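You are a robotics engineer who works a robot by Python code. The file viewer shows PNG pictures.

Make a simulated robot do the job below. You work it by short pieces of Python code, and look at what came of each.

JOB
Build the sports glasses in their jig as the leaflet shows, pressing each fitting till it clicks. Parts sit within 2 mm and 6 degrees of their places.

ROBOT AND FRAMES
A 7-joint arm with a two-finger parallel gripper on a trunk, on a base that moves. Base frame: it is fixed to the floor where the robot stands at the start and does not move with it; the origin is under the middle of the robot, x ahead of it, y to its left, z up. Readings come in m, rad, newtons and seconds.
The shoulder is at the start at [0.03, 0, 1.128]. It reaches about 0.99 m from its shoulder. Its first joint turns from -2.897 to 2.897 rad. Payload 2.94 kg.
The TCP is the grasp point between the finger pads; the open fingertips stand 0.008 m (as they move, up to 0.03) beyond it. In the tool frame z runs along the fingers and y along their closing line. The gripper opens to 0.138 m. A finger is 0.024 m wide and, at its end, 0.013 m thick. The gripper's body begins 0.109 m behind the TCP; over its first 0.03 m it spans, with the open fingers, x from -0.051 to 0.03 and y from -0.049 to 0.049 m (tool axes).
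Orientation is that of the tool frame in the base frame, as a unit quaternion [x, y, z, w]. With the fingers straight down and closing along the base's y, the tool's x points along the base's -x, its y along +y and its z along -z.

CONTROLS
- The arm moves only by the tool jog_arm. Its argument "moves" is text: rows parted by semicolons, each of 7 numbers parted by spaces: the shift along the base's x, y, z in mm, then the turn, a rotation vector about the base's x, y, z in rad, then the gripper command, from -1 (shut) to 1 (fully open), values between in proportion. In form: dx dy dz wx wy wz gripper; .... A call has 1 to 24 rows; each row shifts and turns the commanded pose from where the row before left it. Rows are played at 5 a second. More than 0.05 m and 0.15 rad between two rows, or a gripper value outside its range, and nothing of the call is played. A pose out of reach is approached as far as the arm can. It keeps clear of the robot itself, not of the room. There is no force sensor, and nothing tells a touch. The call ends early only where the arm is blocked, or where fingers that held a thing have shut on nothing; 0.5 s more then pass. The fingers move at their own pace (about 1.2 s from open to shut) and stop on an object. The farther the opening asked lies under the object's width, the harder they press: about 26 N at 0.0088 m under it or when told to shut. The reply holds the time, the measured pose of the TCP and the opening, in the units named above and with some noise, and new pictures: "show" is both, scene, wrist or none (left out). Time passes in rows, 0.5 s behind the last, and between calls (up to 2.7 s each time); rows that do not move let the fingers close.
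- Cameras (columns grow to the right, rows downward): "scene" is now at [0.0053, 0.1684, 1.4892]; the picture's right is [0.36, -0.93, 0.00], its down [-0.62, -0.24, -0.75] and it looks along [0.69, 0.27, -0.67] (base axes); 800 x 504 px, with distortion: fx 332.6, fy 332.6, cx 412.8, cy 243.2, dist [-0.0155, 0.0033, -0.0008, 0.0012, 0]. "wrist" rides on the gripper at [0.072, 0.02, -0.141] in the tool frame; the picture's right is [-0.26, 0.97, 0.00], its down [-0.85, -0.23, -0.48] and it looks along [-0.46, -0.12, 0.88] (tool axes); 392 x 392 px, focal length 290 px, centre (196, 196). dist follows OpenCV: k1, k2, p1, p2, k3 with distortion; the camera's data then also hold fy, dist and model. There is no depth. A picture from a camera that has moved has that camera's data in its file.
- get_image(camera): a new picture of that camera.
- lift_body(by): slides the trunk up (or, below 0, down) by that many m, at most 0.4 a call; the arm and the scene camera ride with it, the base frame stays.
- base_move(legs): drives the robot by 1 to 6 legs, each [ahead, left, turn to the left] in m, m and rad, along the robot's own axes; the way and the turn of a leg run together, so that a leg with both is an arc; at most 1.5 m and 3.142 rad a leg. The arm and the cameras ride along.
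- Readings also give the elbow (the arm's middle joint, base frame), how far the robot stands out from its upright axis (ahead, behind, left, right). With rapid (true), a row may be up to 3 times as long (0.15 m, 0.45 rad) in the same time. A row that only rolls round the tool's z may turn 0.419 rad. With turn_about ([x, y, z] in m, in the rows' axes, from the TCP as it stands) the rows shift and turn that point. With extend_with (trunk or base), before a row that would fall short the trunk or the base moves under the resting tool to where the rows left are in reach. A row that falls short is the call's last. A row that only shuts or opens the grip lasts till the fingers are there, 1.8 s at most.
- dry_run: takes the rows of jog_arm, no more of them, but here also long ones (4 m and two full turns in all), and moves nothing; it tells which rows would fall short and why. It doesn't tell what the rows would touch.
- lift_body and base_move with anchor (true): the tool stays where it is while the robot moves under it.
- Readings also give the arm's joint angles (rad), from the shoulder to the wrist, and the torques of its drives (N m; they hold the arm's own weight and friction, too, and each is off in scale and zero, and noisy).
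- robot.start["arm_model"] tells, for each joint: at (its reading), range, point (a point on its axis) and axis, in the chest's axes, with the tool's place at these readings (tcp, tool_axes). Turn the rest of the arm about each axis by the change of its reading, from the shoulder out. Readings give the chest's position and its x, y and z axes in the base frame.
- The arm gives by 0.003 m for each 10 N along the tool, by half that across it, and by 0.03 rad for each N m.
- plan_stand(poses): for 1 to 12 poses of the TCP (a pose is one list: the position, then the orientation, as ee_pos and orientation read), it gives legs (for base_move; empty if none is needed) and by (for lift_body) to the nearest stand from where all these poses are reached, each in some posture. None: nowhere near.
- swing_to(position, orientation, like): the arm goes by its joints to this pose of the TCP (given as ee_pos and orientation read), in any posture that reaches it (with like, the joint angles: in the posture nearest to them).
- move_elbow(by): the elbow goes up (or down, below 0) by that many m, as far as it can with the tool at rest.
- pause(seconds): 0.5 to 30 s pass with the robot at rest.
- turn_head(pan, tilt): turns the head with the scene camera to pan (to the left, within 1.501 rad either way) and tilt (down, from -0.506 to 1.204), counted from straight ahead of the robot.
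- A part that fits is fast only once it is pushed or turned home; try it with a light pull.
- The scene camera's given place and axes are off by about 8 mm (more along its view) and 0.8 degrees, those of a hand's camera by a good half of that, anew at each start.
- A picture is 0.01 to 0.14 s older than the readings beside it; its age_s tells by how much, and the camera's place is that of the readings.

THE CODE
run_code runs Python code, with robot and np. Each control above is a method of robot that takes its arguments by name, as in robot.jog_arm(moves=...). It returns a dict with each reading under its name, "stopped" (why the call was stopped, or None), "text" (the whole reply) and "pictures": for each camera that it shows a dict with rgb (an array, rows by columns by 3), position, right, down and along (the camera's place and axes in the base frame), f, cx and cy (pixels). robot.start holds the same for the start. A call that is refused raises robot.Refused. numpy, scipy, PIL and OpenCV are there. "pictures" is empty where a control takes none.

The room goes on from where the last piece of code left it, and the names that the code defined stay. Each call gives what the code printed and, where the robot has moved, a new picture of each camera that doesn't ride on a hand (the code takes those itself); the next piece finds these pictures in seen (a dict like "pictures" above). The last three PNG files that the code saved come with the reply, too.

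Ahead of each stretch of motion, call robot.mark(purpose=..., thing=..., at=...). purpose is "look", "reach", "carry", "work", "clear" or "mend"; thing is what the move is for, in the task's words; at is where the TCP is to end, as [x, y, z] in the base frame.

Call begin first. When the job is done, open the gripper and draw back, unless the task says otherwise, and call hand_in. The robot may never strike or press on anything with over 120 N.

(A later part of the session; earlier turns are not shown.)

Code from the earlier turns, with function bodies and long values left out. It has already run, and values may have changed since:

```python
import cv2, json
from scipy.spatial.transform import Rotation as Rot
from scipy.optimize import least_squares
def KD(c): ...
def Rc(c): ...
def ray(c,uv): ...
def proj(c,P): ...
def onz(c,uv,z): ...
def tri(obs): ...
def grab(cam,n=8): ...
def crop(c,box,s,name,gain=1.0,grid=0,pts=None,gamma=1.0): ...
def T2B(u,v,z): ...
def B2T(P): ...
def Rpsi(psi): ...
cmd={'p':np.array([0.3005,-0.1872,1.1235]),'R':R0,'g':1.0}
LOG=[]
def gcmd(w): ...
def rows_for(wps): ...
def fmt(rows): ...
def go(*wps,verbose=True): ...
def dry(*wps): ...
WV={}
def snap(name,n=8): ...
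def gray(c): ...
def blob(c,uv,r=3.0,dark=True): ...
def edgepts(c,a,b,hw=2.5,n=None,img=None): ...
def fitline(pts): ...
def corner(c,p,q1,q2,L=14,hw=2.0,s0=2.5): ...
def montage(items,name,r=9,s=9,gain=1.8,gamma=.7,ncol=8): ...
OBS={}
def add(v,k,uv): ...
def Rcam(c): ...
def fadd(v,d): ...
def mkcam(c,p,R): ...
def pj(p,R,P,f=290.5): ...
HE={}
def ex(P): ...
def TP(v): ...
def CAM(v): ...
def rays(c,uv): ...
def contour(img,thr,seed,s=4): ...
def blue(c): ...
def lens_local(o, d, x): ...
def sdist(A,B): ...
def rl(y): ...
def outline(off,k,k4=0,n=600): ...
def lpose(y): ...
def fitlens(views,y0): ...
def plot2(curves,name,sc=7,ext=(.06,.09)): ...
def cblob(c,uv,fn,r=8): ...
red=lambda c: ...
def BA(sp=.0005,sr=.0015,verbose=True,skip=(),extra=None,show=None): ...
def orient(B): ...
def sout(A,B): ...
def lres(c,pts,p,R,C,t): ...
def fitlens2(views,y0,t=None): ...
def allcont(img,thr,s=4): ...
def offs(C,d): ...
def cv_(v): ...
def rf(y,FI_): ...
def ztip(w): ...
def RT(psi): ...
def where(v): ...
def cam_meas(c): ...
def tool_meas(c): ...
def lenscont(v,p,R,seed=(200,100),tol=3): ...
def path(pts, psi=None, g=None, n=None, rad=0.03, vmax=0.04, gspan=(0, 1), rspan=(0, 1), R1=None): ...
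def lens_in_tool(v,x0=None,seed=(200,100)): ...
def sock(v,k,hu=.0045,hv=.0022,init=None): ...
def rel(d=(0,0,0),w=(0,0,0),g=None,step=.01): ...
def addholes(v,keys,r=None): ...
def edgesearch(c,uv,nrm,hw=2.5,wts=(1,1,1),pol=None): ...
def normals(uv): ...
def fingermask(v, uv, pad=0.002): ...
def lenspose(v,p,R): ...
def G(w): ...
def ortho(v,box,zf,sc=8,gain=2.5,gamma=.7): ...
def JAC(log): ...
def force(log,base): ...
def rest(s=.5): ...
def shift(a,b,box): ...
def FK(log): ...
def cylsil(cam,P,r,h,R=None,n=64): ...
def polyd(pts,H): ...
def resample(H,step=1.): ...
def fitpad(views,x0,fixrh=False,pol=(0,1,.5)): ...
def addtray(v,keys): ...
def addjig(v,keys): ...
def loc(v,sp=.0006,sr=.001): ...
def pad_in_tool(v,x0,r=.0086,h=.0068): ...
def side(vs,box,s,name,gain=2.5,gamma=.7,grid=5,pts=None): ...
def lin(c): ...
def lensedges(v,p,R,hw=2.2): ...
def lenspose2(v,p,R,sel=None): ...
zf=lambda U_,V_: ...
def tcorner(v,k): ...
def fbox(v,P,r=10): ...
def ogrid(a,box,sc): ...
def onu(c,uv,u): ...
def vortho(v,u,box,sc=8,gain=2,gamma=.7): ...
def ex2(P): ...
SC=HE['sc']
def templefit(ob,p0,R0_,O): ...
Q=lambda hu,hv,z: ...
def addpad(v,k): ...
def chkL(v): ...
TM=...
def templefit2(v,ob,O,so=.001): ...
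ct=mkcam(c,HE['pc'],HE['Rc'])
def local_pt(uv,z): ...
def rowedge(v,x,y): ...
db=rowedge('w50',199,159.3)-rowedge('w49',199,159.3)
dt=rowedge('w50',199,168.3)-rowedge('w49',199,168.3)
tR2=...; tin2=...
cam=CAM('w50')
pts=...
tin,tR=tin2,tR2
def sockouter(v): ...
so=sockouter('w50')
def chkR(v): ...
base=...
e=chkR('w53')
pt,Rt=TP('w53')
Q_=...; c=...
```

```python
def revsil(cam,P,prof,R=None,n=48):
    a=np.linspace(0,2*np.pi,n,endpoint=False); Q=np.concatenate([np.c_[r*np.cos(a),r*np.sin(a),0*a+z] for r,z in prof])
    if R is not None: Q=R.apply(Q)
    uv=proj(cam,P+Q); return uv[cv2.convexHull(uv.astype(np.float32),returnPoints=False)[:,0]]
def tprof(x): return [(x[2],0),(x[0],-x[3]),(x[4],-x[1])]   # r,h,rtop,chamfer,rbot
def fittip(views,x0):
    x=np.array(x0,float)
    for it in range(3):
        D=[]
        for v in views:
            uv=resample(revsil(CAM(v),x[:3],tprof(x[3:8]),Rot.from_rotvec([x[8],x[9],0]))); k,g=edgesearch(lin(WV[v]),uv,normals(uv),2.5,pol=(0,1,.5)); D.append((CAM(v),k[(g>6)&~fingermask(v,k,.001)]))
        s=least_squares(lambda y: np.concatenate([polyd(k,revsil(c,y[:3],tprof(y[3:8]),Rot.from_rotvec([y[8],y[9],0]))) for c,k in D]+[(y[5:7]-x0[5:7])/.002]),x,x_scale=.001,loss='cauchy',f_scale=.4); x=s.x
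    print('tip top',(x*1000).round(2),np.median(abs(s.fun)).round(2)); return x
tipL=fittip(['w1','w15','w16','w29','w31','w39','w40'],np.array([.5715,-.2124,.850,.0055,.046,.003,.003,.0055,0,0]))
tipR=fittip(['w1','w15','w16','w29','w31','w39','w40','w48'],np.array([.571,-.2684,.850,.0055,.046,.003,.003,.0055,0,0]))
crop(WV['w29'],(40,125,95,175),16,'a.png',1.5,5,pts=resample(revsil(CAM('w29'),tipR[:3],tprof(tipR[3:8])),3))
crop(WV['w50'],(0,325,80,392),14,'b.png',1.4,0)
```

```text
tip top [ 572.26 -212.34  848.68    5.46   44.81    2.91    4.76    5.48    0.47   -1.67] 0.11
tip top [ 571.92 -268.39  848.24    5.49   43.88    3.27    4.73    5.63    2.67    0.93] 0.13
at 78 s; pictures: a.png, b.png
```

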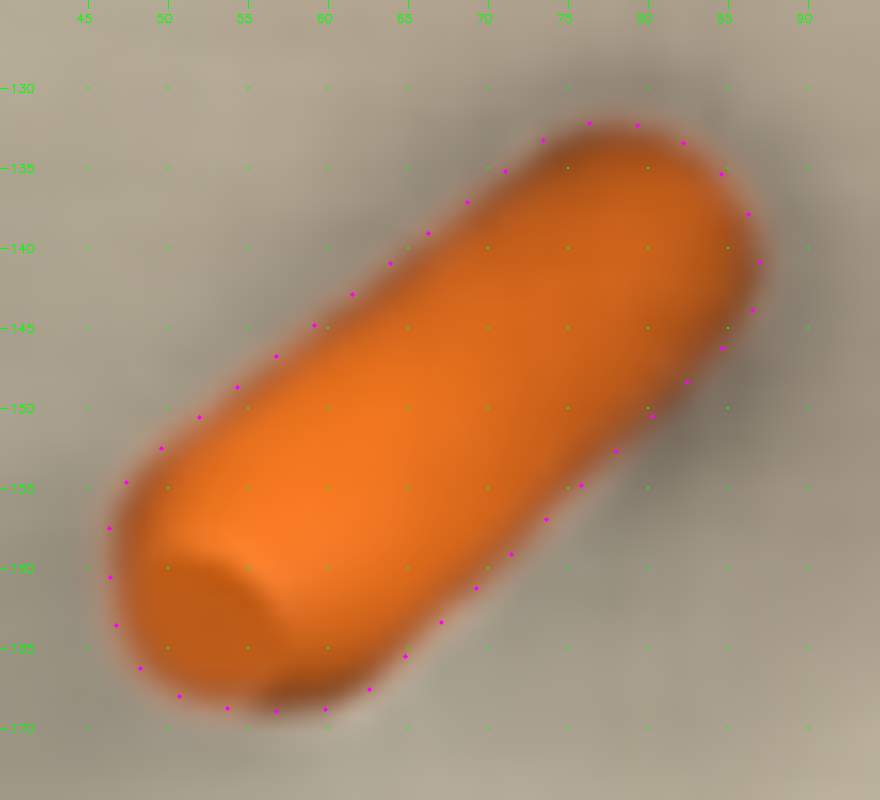

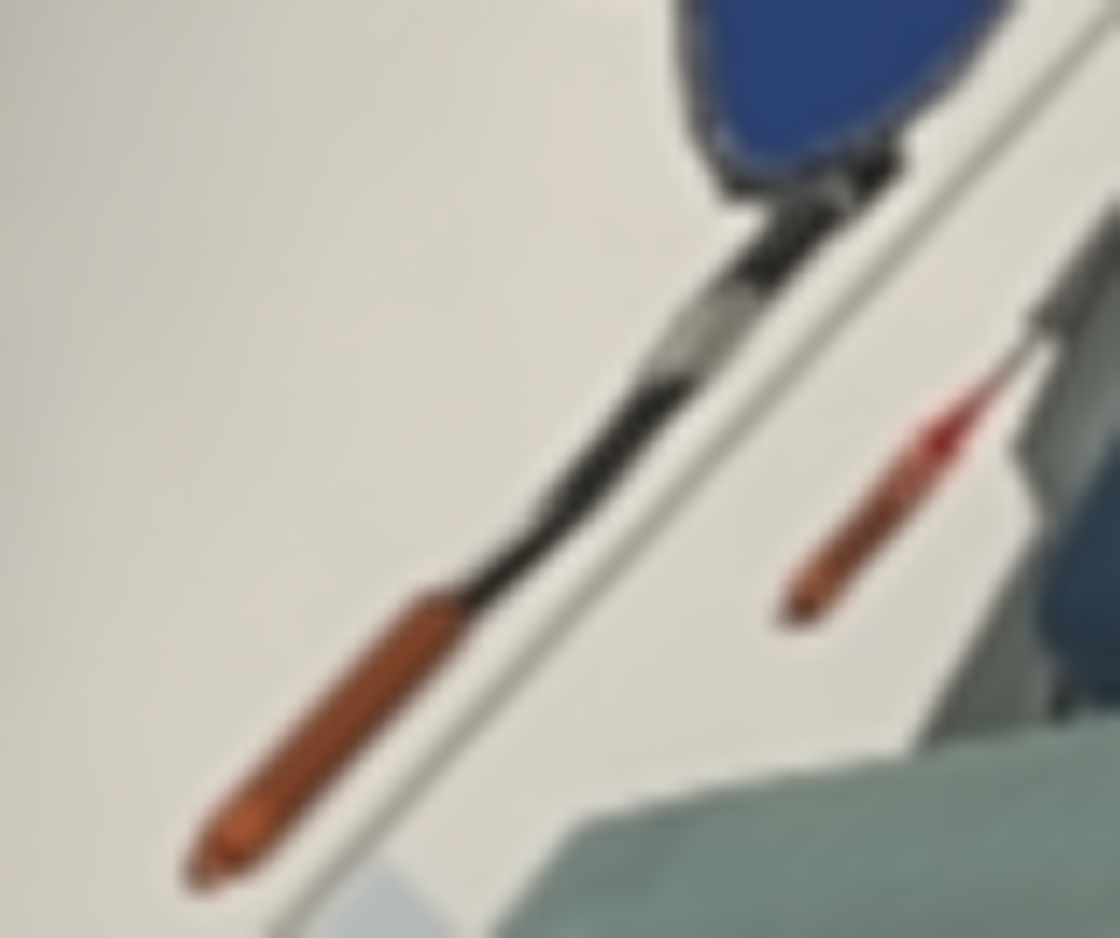

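```python
robot.mark(purpose='clear',thing='yellow (right) temple',at=list(T2B(.5242,-.0957,.9065)))
r=go(rel((0,0,-3.7),step=.004),G(.030))
c=snap('w55',8)
robot.mark(purpose='reach',thing='first orange tip',at=list(T2B(.5723,-.2123,.850)))
p0=B2T(cmd['p'])
r=go(*path([(p0[0],p0[1]-.05,.92),(.5731,-.2127,.915),(.5731,-.2127,.872)],rad=[.02,.025],psi=np.pi/2-.006,rspan=(.3,.7),vmax=.035))
c=snap('w56',16); addholes('w56',['hoR','hoN'],r=5.3); tcorner('w56','tBR'); pt,Rt=loc('w56')
crop(c,(0,0,392,392),3,'a.png',1.6,20,gamma=.8,pts=np.r_[proj(CAM('w56'),[HE['P'][k] for k in ('hoN','hoL','hoR','tBR')]),resample(revsil(CAM('w56'),tipL[:3],tprof(tipL[3:8])),5)])
S11=grab('scene',8); crop(S11,(425,270,555,370),10,'b.png',1.6,pts=proj(SC,[[u,v,z] for z in (.8554,.9397,.9614) for u,v in ((.5245,.0666),(.5238,-.0968))]))
```

```text
t 78.2 stopped None ee(T) [ 0.5239 -0.0952  0.9059] err mm [-1.04  0.62  0.35] rot err [0.0006 0.0003 0.0036] open 0.0303
  q [-0.051, 0.613, 0.213, 1.766, -0.208, 0.775, -1.555] tau [0.46, -17.42, 1.34, -6.41, 0.04, -0.04, -0.04] chest [-0.0005, 0.0001, 1.1269]
t 80.1 stopped None ee(T) [ 0.5715 -0.2138  0.8737] err mm [-1.56 -1.15  1.7 ] rot err [ 0.0011 -0.0017 -0.0037] open 0.0303
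  q [0.124, 0.848, 0.213, 1.433, -0.208, 0.883, -1.78] tau [-0.29, -20.81, 1.06, -6.39, -0.13, -0.12, 0.1] chest [-0.0006, 0.0001, 1.1269]
hoR [-0.36  0.92]
hoN [-0.33  0.49]
tBR [0.52 1.  ]
loc [-0.16 -0.42  0.29 -0.15 -0.02 -0.53] res {'hoR': [0.1, -0.1], 'hoN': [-0.1, 0.2], 'tBR': [-0.2, -0.2]}
w56 tool [ 571.08 -214.25  873.1 ] tool-cmd [-2.02 -1.55  1.1 ] rot-cmd mrad [-0.6 -0.6 -4.2]
at 80 s; pictures: scene, a.png, b.png
```

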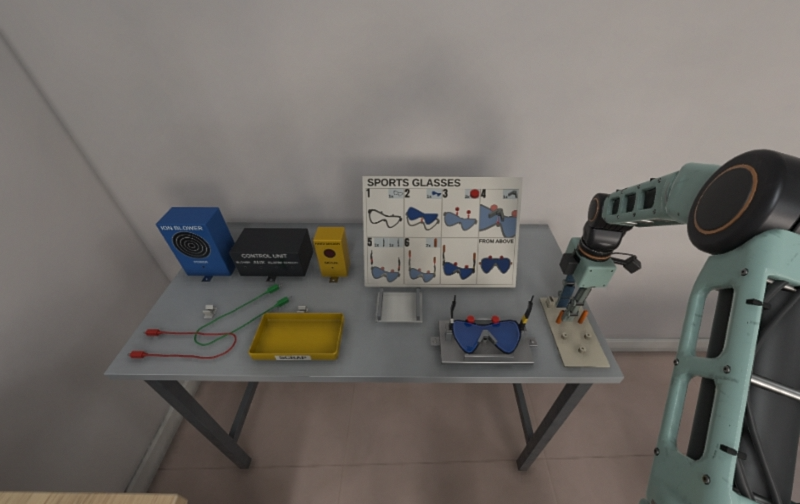

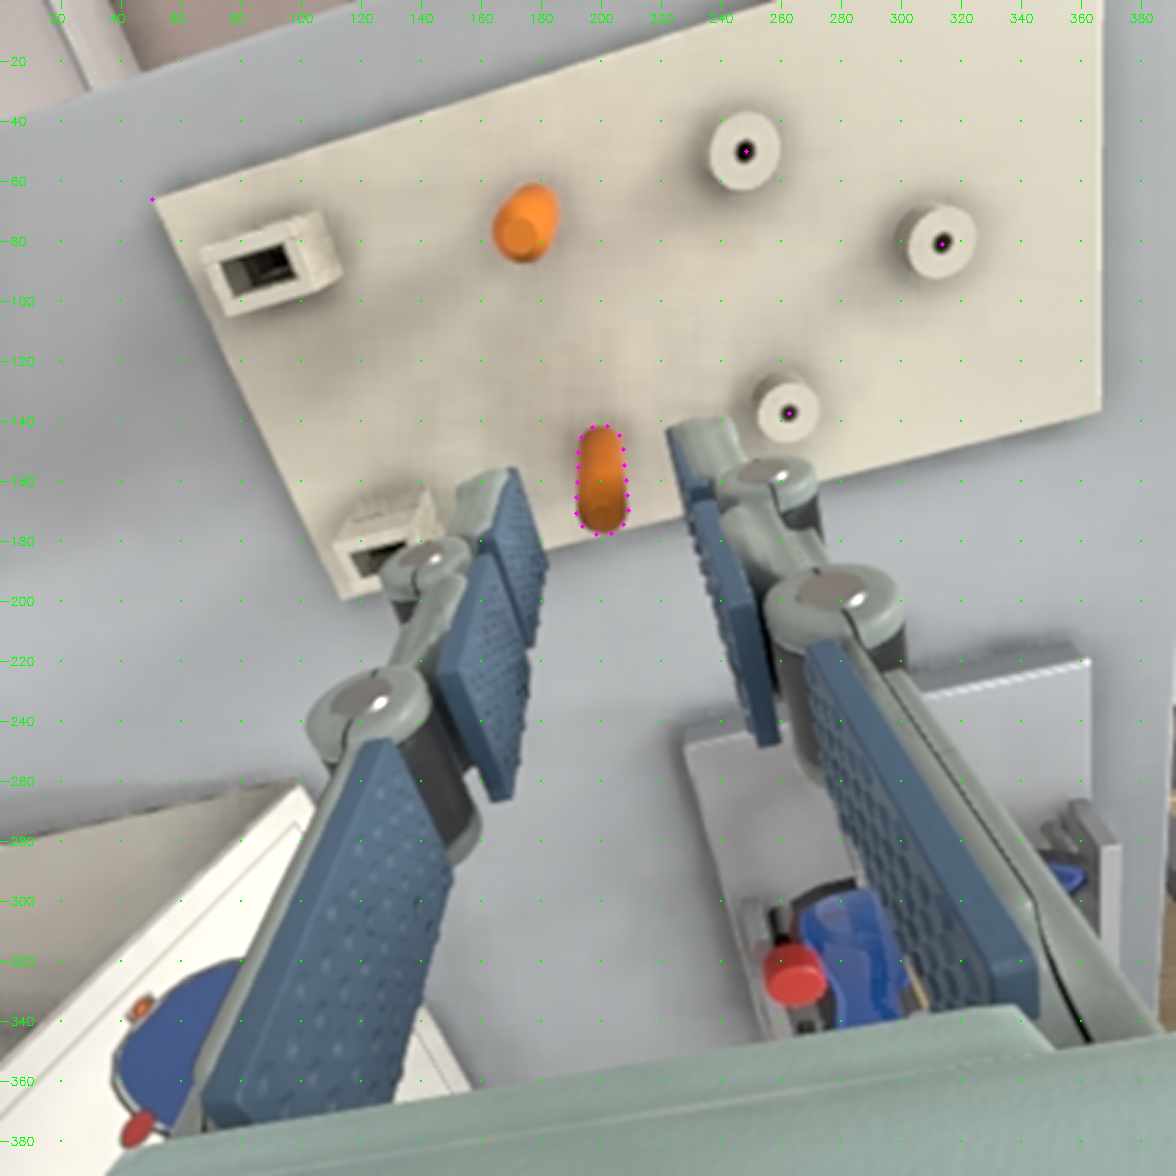

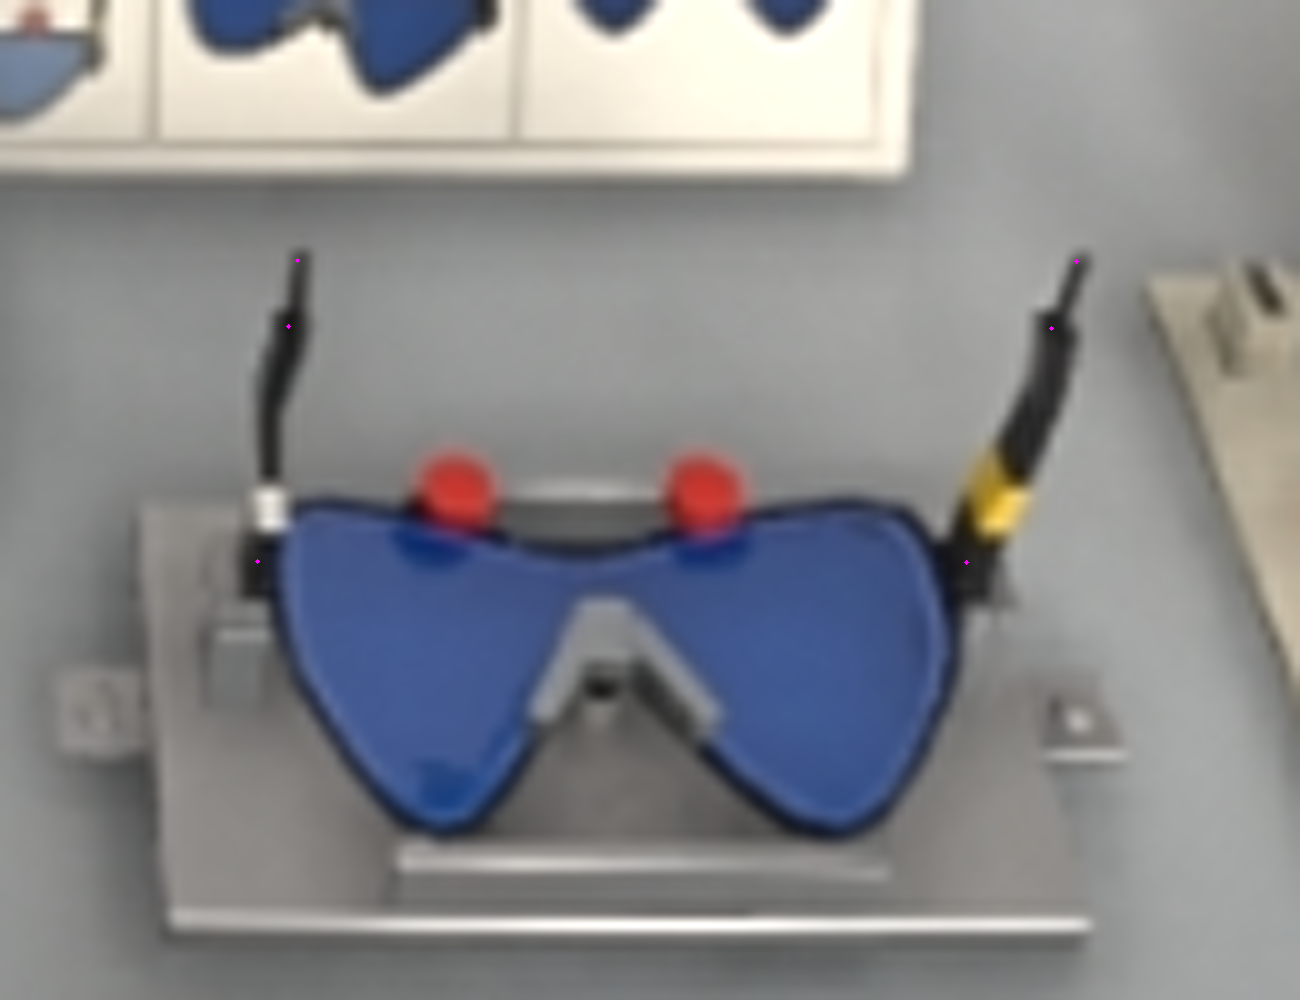

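```python
PROF=tprof([.00548,.045,.003,.0047,.00548])
def tip_in_tool(v,p0,R0_,hw=2.5):
    # p0: top in tool; R0_: orientation in tool
    ct=mkcam(WV[v],HE['pc'],HE['Rc']); x=np.zeros(4); a=lin(WV[v])
    def pose(x): R=Rot.from_rotvec([x[2],x[3],0]); mid=p0+R0_.apply([0,0,-.022]); return mid+[x[0],x[1],0]+R.apply(p0-mid),R*R0_
    for it in range(3):
        p,R=pose(x); uv=resample(revsil(ct,p,PROF,R),.7); k,g=edgesearch(a,uv,normals(uv),hw,pol=(-1,0,1)); k=k[g>2]
        s=least_squares(lambda y: np.r_[polyd(k,revsil(ct,pose(y)[0],PROF,pose(y)[1])),y[:2]/.002,y[2:]/.05],x,x_scale=.001,loss='cauchy',f_scale=.4); x=s.x
    p,R=pose(x); print(v,'tip moved',(x*1000).round(2),'mouth in tool',((p+R.apply([0,0,-.045]))*1000).round(2),np.median(abs(s.fun)).round(2)); return p,R
r=go(*path([(.5732,-.2119,.860),(.5732,-.2119,.8497)],n=4,g=.02,rad=.005),G(0))
c=snap('w57',16); addholes('w57',['hoR','hoN'],r=6); tcorner('w57','tBR'); pt,Rt=loc('w57')
sp0,sR0=Rt.inv().apply(tipL[:3]-pt),Rt.inv(); sp,sR_=tip_in_tool('w57',sp0,sR0)
ct=mkcam(c,HE['pc'],HE['Rc'])
side(['w57','w57'],(180,140,225,205),14,'a.png',gain=2.5,grid=5,pts=[resample(revsil(ct,sp0,PROF,sR0),3),resample(revsil(ct,sp,PROF,sR_),3)])
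```

```text
t 81.7 stopped None ee(T) [ 0.5725 -0.2113  0.85  ] err mm [-0.68  0.57  0.3 ] rot err [-0.0017 -0.0011 -0.0037] open 0.0113
  q [0.117, 0.885, 0.206, 1.433, -0.216, 0.846, -1.772] tau [0.01, -20.67, 1.05, -6.59, -0.02, 0.02, 0.03] chest [-0.0005, 0.0001, 1.1269]
hoR [ 0.3  -0.66]
hoN [ 0.37 -0.9 ]
tBR [ 1.21 -0.61]
loc [ 0.38  0.23  0.51 -0.12 -0.18 -0.4 ] res {'hoR': [0.1, -0.1], 'hoN': [-0.1, 0.1], 'tBR': [-0.4, -0.0]}
w57 tool [ 572.26 -212.14  850.84] tool-cmd [-0.94 -0.24  1.14] rot-cmd mrad [-2.   0.4 -4.1]
w57 tip moved [-0.16 -0.29  4.28 22.72] mouth in tool [ 0.46 -0.41 47.16] 0.17
at 82 s; pictures: scene, a.png
```

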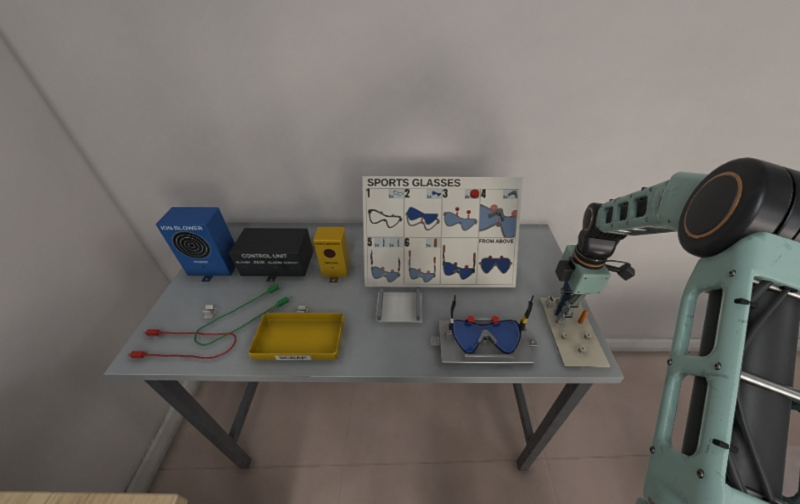

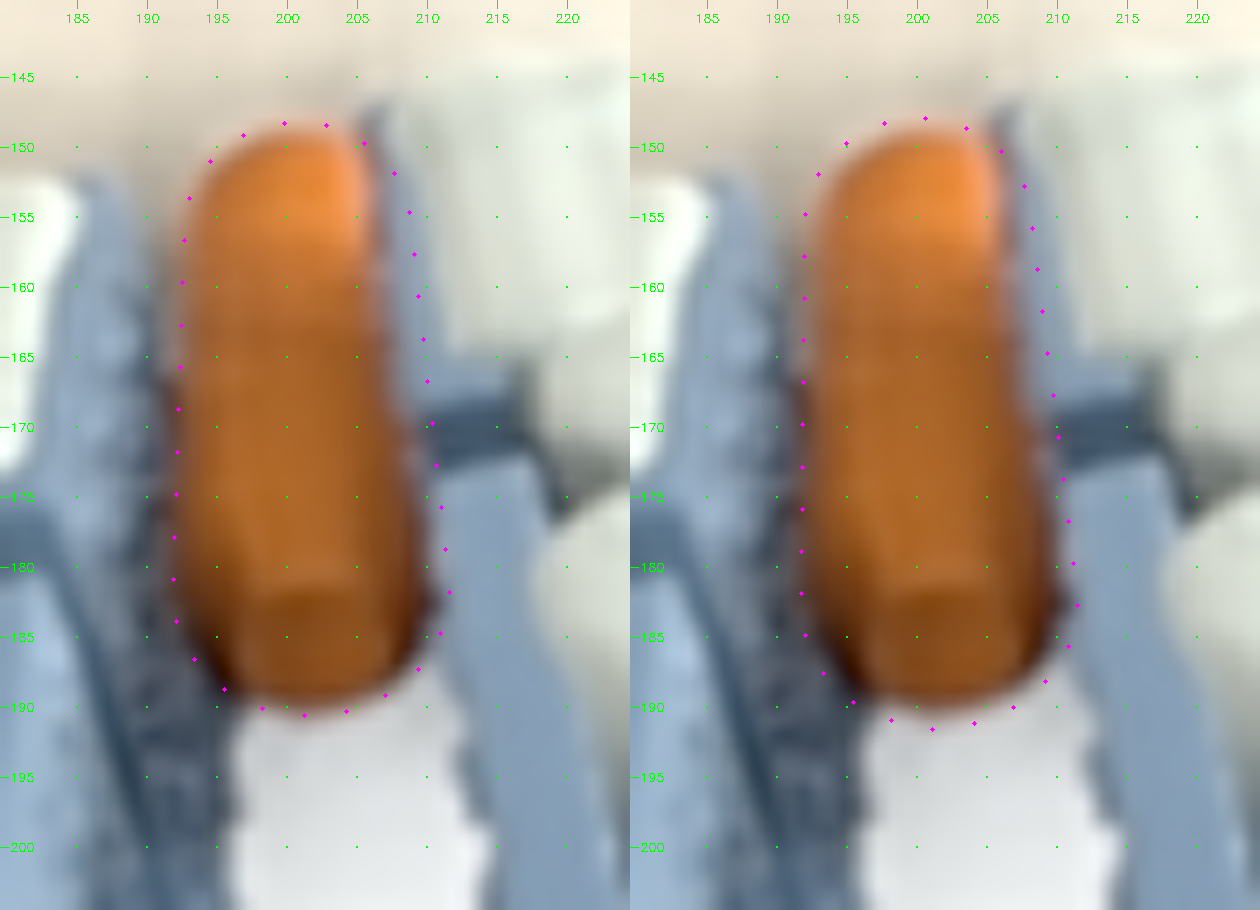

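```python
robot.mark(purpose='carry',thing='first orange tip',at=list(T2B(.5245,.0666,.987)))
p0=B2T(cmd['p'])
r=go(rel((0,0,8)),rel((0,0,22),step=.02),*[w for w in path([(p0[0],p0[1],1.045),(.5253,.0668,1.045),(.5253,.0668,1.025)],rad=[.08,.018],n=15) if w[0][2]>p0[2]+.03])
c=snap('w58',32); pt,Rt=where('w58')
OL=np.array([.5245,.0666,.8554+.0104])
crop(c,(0,0,392,392),3,'a.png',1.6,20,gamma=.8,pts=proj(CAM('w58'),[HE['P'][k] for k in ('hpL','rpR','jBL','jFL','l6R','l6L')]))
side(['w57','w58'],(180,120,225,200),14,'b.png',gain=[2.5,2.5],grid=5,pts=[None,proj(CAM('w58'),OL+np.array([TM[k] for k in ('s--','s+-','s-+','s++','pin')]))])
```

```text
t 85.3 stopped None ee(T) [0.5266 0.0676 1.0235] err mm [ 1.25  0.8  -1.5 ] rot err [-0.0011  0.0017 -0.0037] open 0.0113
  q [-0.279, 0.454, 0.326, 1.651, -0.162, 1.065, -1.276] tau [0.56, -15.7, 1.12, -7.61, -0.07, 0.0, 0.03] chest [-0.0005, 0.0003, 1.1265]
w58 tool [ 525.71   67.43 1024.14] tool-cmd [ 0.41  0.63 -0.86] rot-cmd mrad [-1.3  1.9 -4.2]
at 85 s; pictures: scene, a.png, b.png
```

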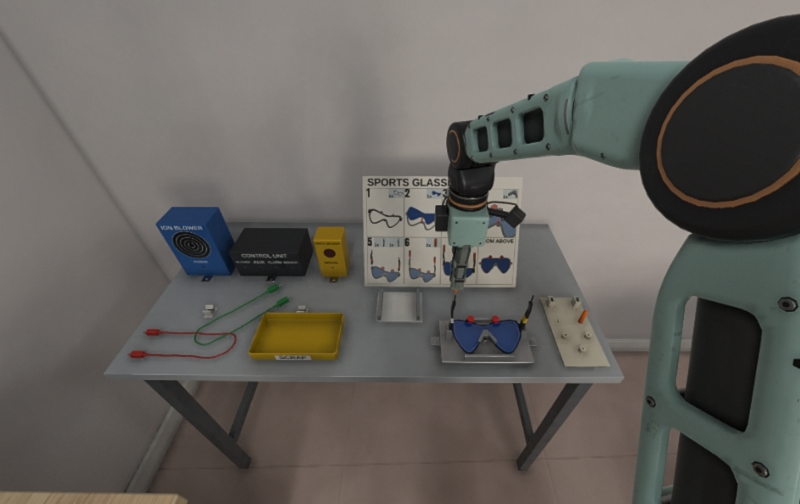

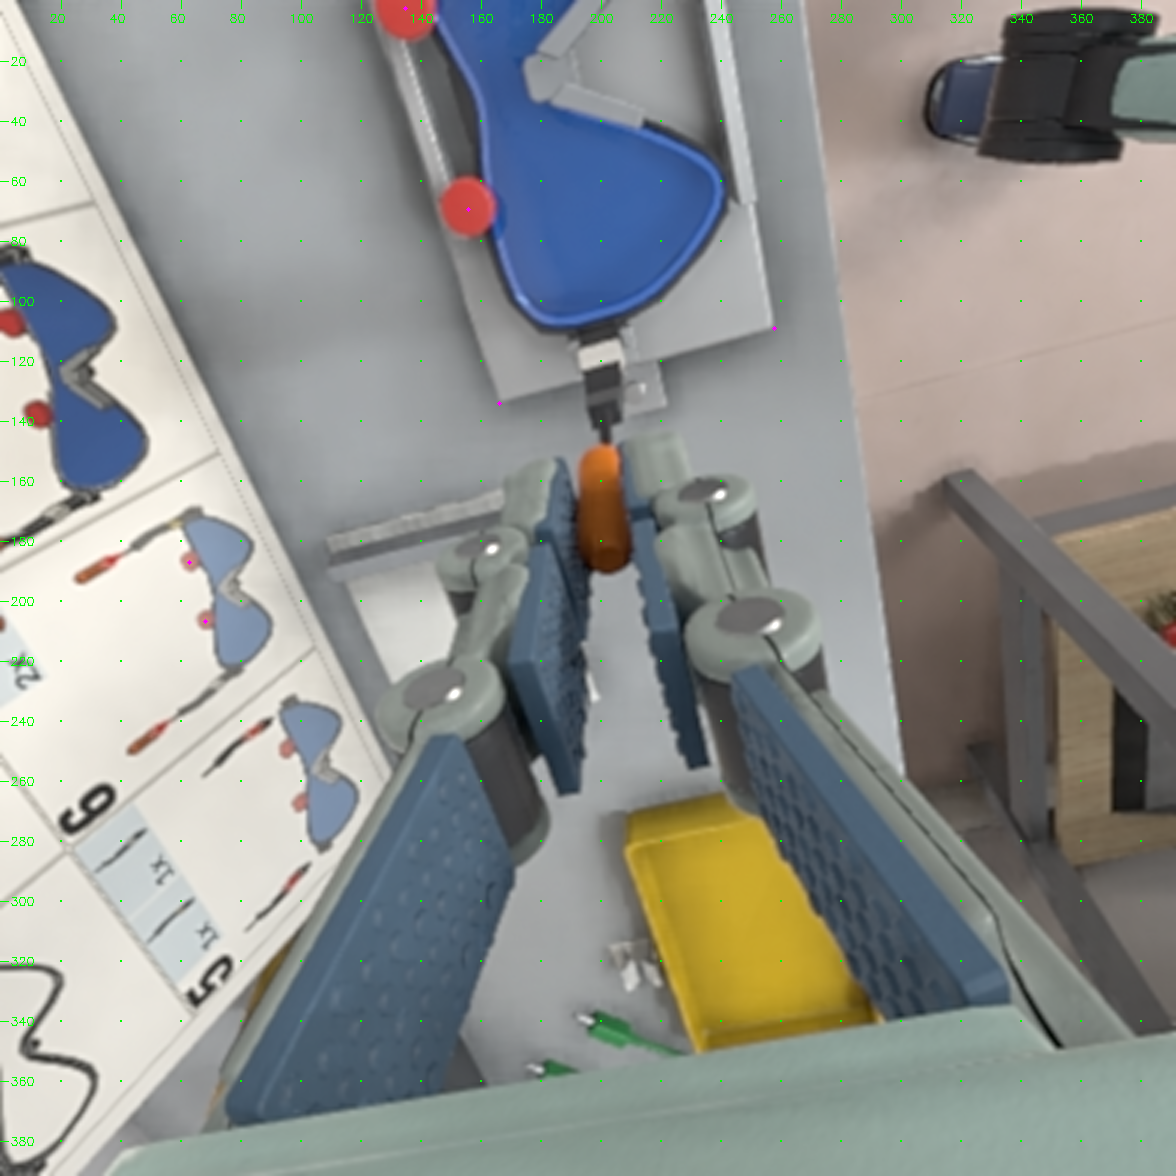

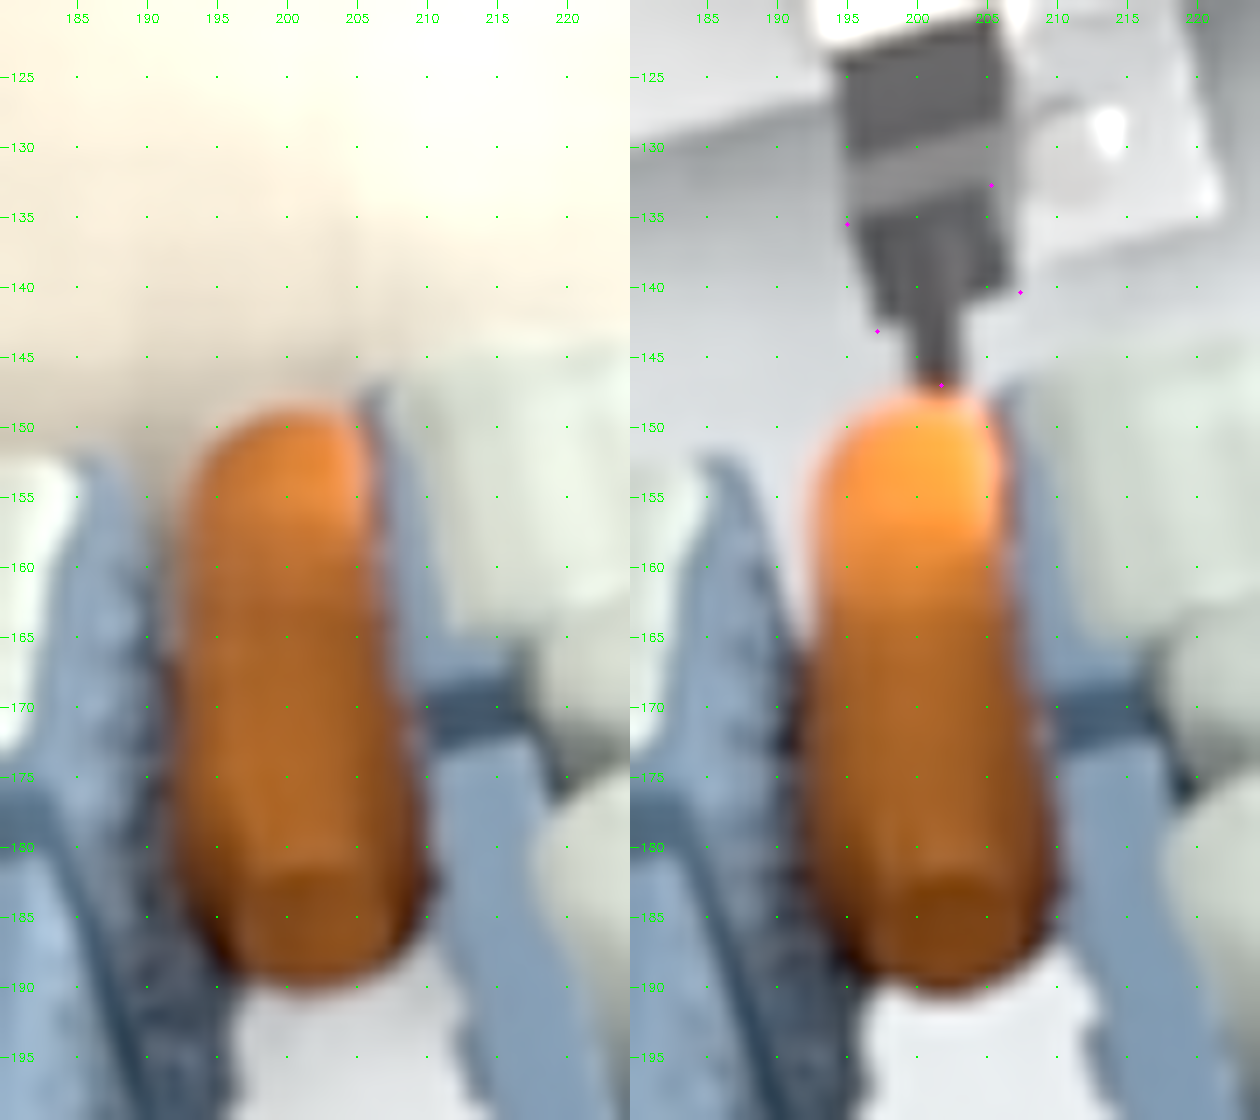

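```python
def pinpos(v,O):
    cam=CAM(v); a=lin(WV[v]); O=O.copy()
    for it in range(3):
        # pin sides
        zs=np.linspace(.0865,.090,5); A=proj(cam,O+np.c_[0*zs,0*zs,zs]); w=290.5*.0015/np.linalg.norm(O+[0,0,.088]-cam['position'])
        L_,_=edgesearch(a,A-[w,0],np.tile([1.,0],(5,1)),2);R_,_=edgesearch(a,A+[w,0],np.tile([1.,0],(5,1)),2); dx=((L_+R_)/2-A)[:,0].mean()
        us=np.linspace(-.0025,.0025,5); B=proj(cam,O+np.c_[us,0*us-.0032,0*us+.0739]); k,g=edgesearch(a,B,np.tile([0,1.],(5,1)),2); dy1=(k-B)[:,1].mean()
        B=proj(cam,O+np.array([[-.0029,.0032,.0739],[.0029,.0032,.0739]])); k,g=edgesearch(a,B,np.tile([0,1.],(2,1)),2); dy2=(k-B)[:,1].mean()
        c0=O+[0,0,.08]; O=O+onz(cam,proj(cam,c0)[0]+[dx,(dy1+dy2)/2],c0[2])-c0
    print(v,'pin at',(O*1000).round(2),'pin width px',(R_-L_)[:,0].mean().round(2),2*w,dy1.round(2),dy2.round(2)); return O
addjig('w58',['l6R','l6L','jFL']); addpad('w58','hpL'); pt,Rt=loc('w58')
OL=pinpos('w58',OL)
print('slip',shift(WV['w57'],WV['w58'],(195,176,209,187)))
mouth=sp0+sR0.apply([0,0,-.045])+[.0002,0,0]
e=(pt+Rt.apply(mouth)-OL-[0,0,.0975])*1000; print('mouth - pin top',e); assert np.abs(e[:2]).max()<2.5
def chkT(v):
    c=snap(v,8); addjig(v,['l6R','l6L','jFL']); addpad(v,'hpL'); pt,Rt=loc(v)
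    e=(pt+Rt.apply(mouth)-OL-[0,0,.0975])*1000; print('mouth - pin top',e); return e
r=go(rel((-e[0]*.6,-e[1]*.7,-e[2]+3),step=.005))
e=chkT('w59')
if np.abs(e[:2]).max()<.7:
    base=LOG[-1]
    r=go(rel((-e[0],-e[1],-1.5),step=.005),rel((-e[0],-e[1],-e[2]-6),step=.003)); force(LOG[-1],base)
    e=chkT('w60')
    side(['w59','w60'],(180,110,225,200),12,'b.png',gain=2.5,grid=5)
```

```text
l6R [ 0.37 -0.26]
l6L [ 0.38 -0.38]
jFL [ 0.1  -0.32]
loc [ 0.2   0.61  0.08  0.29 -0.17 -0.33] res {'l6R': [-0.4, -0.3], 'l6L': [-0.4, -0.1], 'jFL': [-0.0, -0.3], 'hpL': [0.1, 0.2]}
w58 tool [ 525.91   68.04 1024.22] tool-cmd [ 0.61  1.24 -0.78] rot-cmd mrad [-1.   1.7 -4.6]
w58 pin at [524.91  67.24 865.8 ] pin width px 4.57 3.9590178869857486 -0.41 0.36
slip [0.225  0.5016]
mouth - pin top [ 0.933   0.4538 13.7607]
t 86.2 stopped None ee(T) [0.5248 0.068  1.0156] err mm [0.02 1.49 1.36] rot err [-0.0011  0.0017 -0.0037] open 0.0113
  q [-0.279, 0.463, 0.325, 1.667, -0.168, 1.04, -1.272] tau [0.07, -16.36, 1.31, -7.16, -0.04, -0.08, 0.07] chest [-0.0005, 0.0001, 1.1265]
l6R [-0.13  0.02]
l6L [-0.08  0.02]
jFL [-0.04 -0.34]
loc [-0.14  0.52 -0.16  0.24  0.1  -0.41] res {'l6R': [-0.2, -0.3], 'l6L': [-0.2, -0.2], 'jFL': [-0.1, -0.1], 'hpL': [0.1, 0.1]}
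w59 tool [ 524.67   67.83 1014.89] tool-cmd [-0.07  1.35  0.65] rot-cmd mrad [-1.7  0.8 -4.6]
mouth - pin top [-0.2638  0.2106  4.4309]
t 87.4 stopped None ee(T) [0.5243 0.0678 1.0041] err mm [-0.72  1.56  0.29] rot err [-0.0011  0.0017 -0.0037] open 0.0113
  q [-0.279, 0.473, 0.323, 1.684, -0.173, 1.014, -1.271] tau [-0.29, -15.49, 1.04, -7.36, -0.11, 0.12, 0.04] chest [-0.0004, 0.0002, 1.1265]
force on tool ~ [-0.8 -0.2  1.6]
l6R [ 0.29 -0.01]
l6L [ 0.31 -0.07]
jFL [-0.05 -0.35]
loc [ 0.05  0.45  0.02  0.22 -0.03 -0.51] res {'l6R': [-0.4, -0.3], 'l6L': [-0.4, -0.2], 'jFL': [0.0, -0.1], 'hpL': [0.1, 0.1]}
w60 tool [ 523.93   67.06 1004.23] tool-cmd [-1.07  0.79  0.42] rot-cmd mrad [-1.3  1.4 -3.8]
mouth - pin top [-1.0316 -0.5388 -6.2315]
at 87 s; pictures: scene, b.png
```

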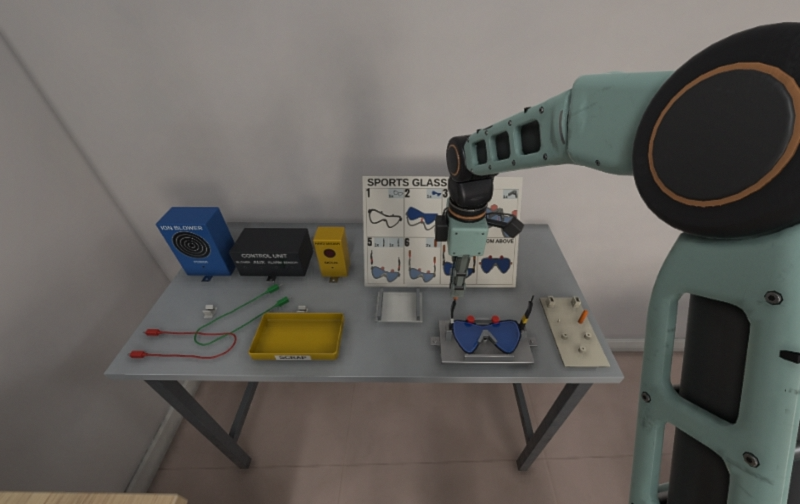

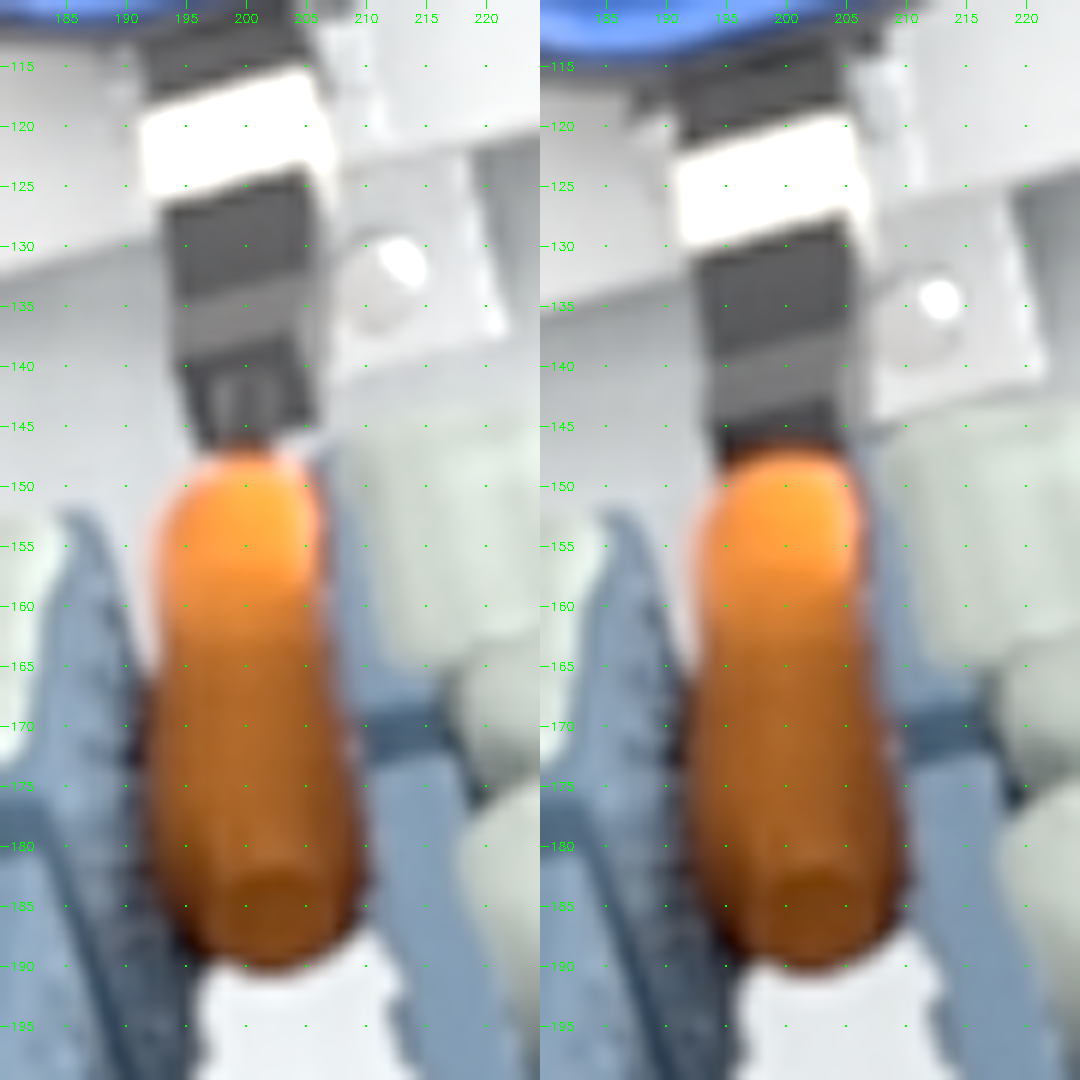

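```python
robot.mark(purpose='work',thing='first orange tip',at=list(T2B(.525,.067,.987)))
r=go(rel((.8,.4,-4),step=.005),rel((.8,.4,-20),step=.004)); F=force(LOG[-1],base); e=chkT('w61')
print('slip',shift(WV['w58'],WV['w61'],(195,176,209,187)))
if e[2]<-21.5 and np.abs(e[:2]).max()<1.5:
    r=go(rel((0,0,-min(8,(20-F[2])/2.2)),step=.004)); F=force(LOG[-1],base); e=chkT('w62')
    print('slip',shift(WV['w58'],WV['w62'],(195,176,209,187)))
    side(['w61','w62'],(180,110,225,200),12,'b.png',gain=2.5,grid=5)
else: side(['w60','w61'],(180,110,225,200),12,'b.png',gain=2.5,grid=5)
```

```text
t 88.6 stopped None ee(T) [0.5252 0.0662 0.9878] err mm [-0.56 -0.5   3.99] rot err [ 0.0011 -0.0017 -0.0037] open 0.0113
  q [-0.283, 0.501, 0.319, 1.696, -0.183, 0.974, -1.264] tau [0.31, -13.58, 0.53, -6.11, -0.28, -0.32, 0.03] chest [-0.001, 0.0, 1.1266]
force on tool ~ [-1.5  0.5  6.1]
l6R [-0.42  0.18]
l6L [-0.38  0.14]
jFL [-0.76 -0.07]
loc [-0.72  0.8  -0.2   0.28  0.25 -0.76] res {'l6R': [-0.6, -0.4], 'l6L': [-0.6, -0.4], 'jFL': [-0.0, -0.5], 'hpL': [0.2, 0.2]}
w61 tool [524.77  67.59 987.11] tool-cmd [-1.04  0.92  3.31] rot-cmd mrad [ 0.5 -0.3 -3.6]
mouth - pin top [ -0.1152   0.0705 -23.3481]
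slip [-0.0992 -0.0647]
t 89.2 stopped None ee(T) [0.5258 0.0661 0.9875] err mm [-0.05 -0.59 10.02] rot err [ 0.0017 -0.0061 -0.0009] open 0.0113
  q [-0.281, 0.503, 0.319, 1.696, -0.183, 0.969, -1.264] tau [0.4, -6.76, -0.56, -1.53, -0.54, -0.53, 0.02] chest [-0.0012, -0.0002, 1.1281]
force on tool ~ [-1.5  0.9 20.3]
l6R [-0.82 -0.06]
l6L [-0.79 -0.03]
jFL [-0.86 -0.31]
loc [-0.95  1.1  -0.27  0.35  0.28 -0.72] res {'l6R': [-0.5, -0.4], 'l6L': [-0.5, -0.4], 'jFL': [-0.2, -0.5], 'hpL': [0.3, 0.2]}
w62 tool [525.28  67.44 986.74] tool-cmd [-0.53  0.77  9.26] rot-cmd mrad [ 2.3 -4.9 -3.8]
mouth - pin top [  0.6158   0.0094 -23.7182]
slip [-0.3989 -0.2302]
at 89 s; pictures: scene, b.png
```

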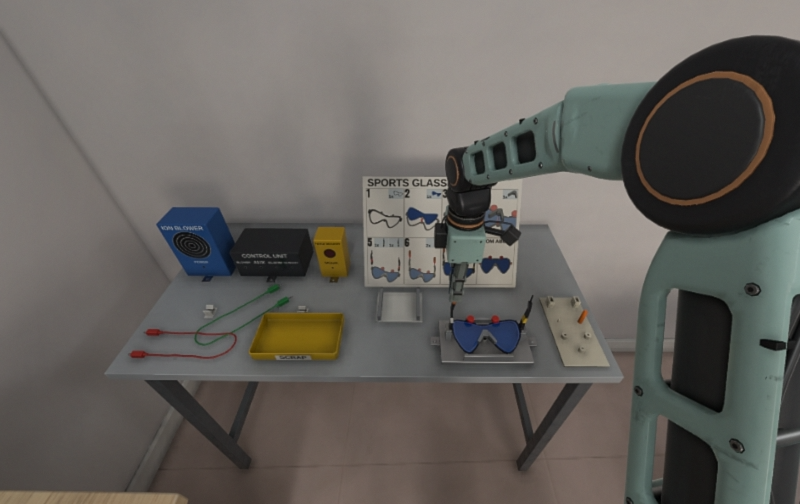

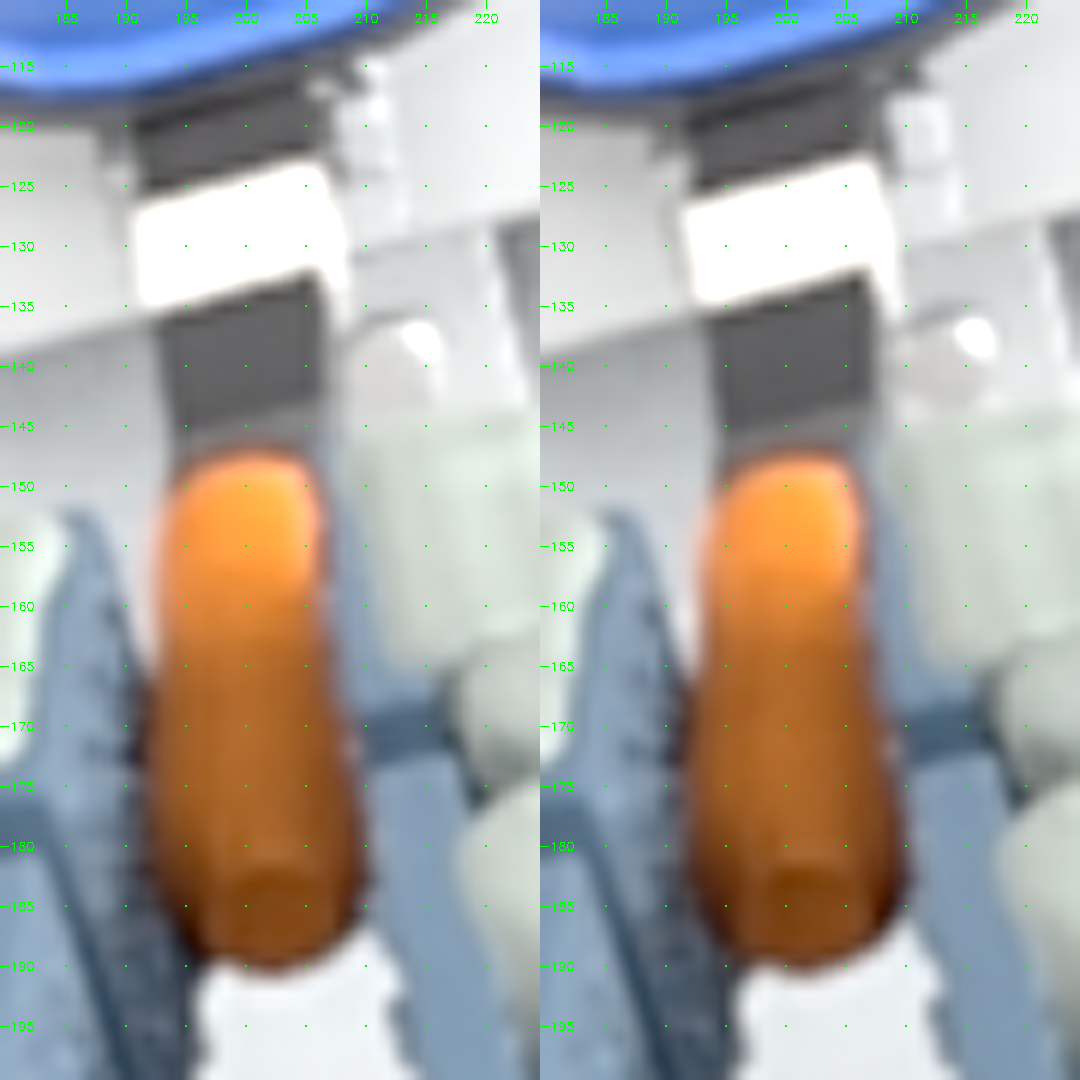

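```python
r=go(rel((0,0,12),step=.005)); force(LOG[-1],base)
c=snap('w63',8); where('w63'); P=HE['P']
for ref in ('w61','w62'):
  for k,bx in dict(band=(194,120,206,140),rim=(180,105,205,117),padL=fbox(ref,P['hpL'],14),sleeve=(195,176,209,187),jFL=fbox(ref,P['jFL']),screw=(211,130,222,146)).items(): print(ref,k,shift(WV[ref],WV['w63'],bx))
Q_=[OL+[0,0,.02],P['hpL'],P['jFL']]; print('if loose',proj(CAM('w63'),Q_)-proj(CAM('w61'),Q_))
S12=grab('scene',8); print('scene: lens',shift(S11,S12,(455,325,482,356)),'right temple',shift(S11,S12,(520,295,540,322)),'jig',shift(S11,S12,(430,335,445,368)))
side(['w61','w63'],(180,110,225,200),12,'b.png',gain=2.5,grid=5)
```

```text
t 90.2 stopped None ee(T) [0.5258 0.0657 0.9904] err mm [ 0.02 -0.94  0.92] rot err [ 0.0011 -0.0017 -0.0037] open 0.0113
  q [-0.279, 0.492, 0.321, 1.696, -0.18, 0.981, -1.265] tau [-0.46, -17.05, 1.12, -7.02, -0.11, 0.05, 0.08] chest [0.0004, 0.0005, 1.127]
force on tool ~ [ 1.  -0.  -1.5]
w63 tool [525.35  65.9  990.97] tool-cmd [-0.45 -0.77  1.49] rot-cmd mrad [ 0.4 -0.9 -4.4]
w61 band [0.0909 0.8958]
w61 rim [1.3741 0.7832]
w61 padL [0.9052 1.175 ]
w61 sleeve [-0.3428 -0.2698]
w61 jFL [-0.7465  0.19  ]
w61 screw [-0.1506 -0.0723]
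w62 band [-0.2632  0.8935]
Traceback (most recent call last):
  File "code89", line 5, in <module>
    for k,bx in dict(band=(194,120,206,140),rim=(180,105,205,117),padL=fbox(ref,P['hpL'],14),sleeve=(195,176,209,187),jFL=fbox(ref,P['jFL']),screw=(211,130,222,146)).items(): print(ref,k,shift(WV[ref],WV['w63'],bx))
                                                                                                                                                                                           ~~~~~^^^^^^^^^^^^^^^^^^^^^^
  File "code42", line 5, in shift
    M=np.eye(2,3,dtype=np.float32); cv2.findTransformECC(A,B,M,cv2.MOTION_TRANSLATION,(3,100,1e-6),None,1); return M[:,2]
                                    ~~~~~~~~~~~~~~~~~~~~^^^^^^^^^^^^^^^^^^^^^^^^^^^^^^^^^^^^^^^^^^^^^^^^^^
cv2.error: OpenCV(4.12.0) /io/opencv/modules/video/src/ecc.cpp:589: error: (-7:Iterations do not converge) The algorithm stopped before its convergence. The correlation is going to be minimized. Images may be uncorrelated or non-overlapped in function 'findTransformECC'
at 90 s; pictures: scene
```

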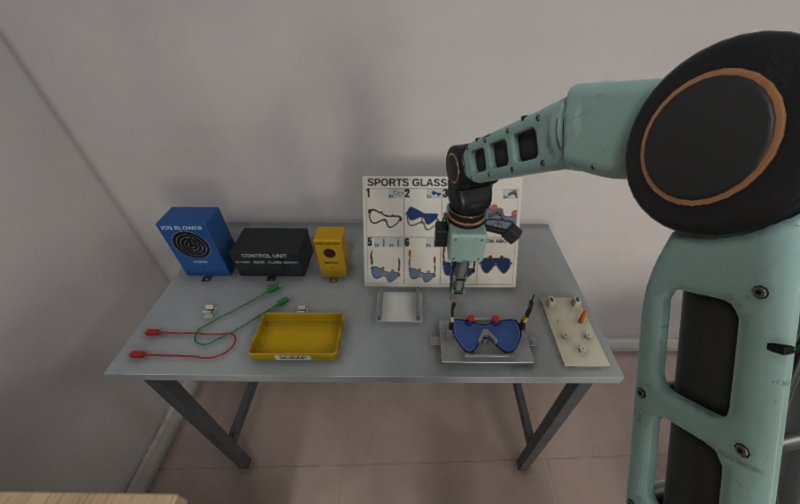

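```python
_shift=shift
def shift(a,b,box):
    try: return _shift(a,b,box)
    except cv2.error: return None
S12=grab('scene',8)
for k,bx in dict(leftlobe=(452,340,482,357),leftband=(446,314,458,328),rightlobe=(495,340,521,357),righttemple=(520,292,540,322),jigL=(430,335,445,368),jigR=(525,338,540,368)).items(): print(k,shift(S11,S12,bx))
print('3.5 mm up would be',proj(SC,[[.48,.03,.8335]])-proj(SC,[[.48,.03,.83]]))
Q_=[OL+[0,0,.02],P['hpL'],P['jFL']]; print('if loose',proj(CAM('w63'),Q_)-proj(CAM('w61'),Q_))
side(['w61','w63'],(180,110,225,200),12,'b.png',gain=2.5,grid=5)
```

```text
leftlobe [ 0.397  -0.3737]
leftband [ 0.3128 -1.0161]
rightlobe [ 0.2786 -0.4848]
righttemple [ 0.5931 -0.8995]
jigL [-0.0222 -0.1204]
jigR None
3.5 mm up would be [[ 0.1743 -0.8539]]
if loose [[1.215  0.3779]
 [1.8521 1.2762]
 [0.1947 0.4621]]
at 90 s; pictures: b.png
```

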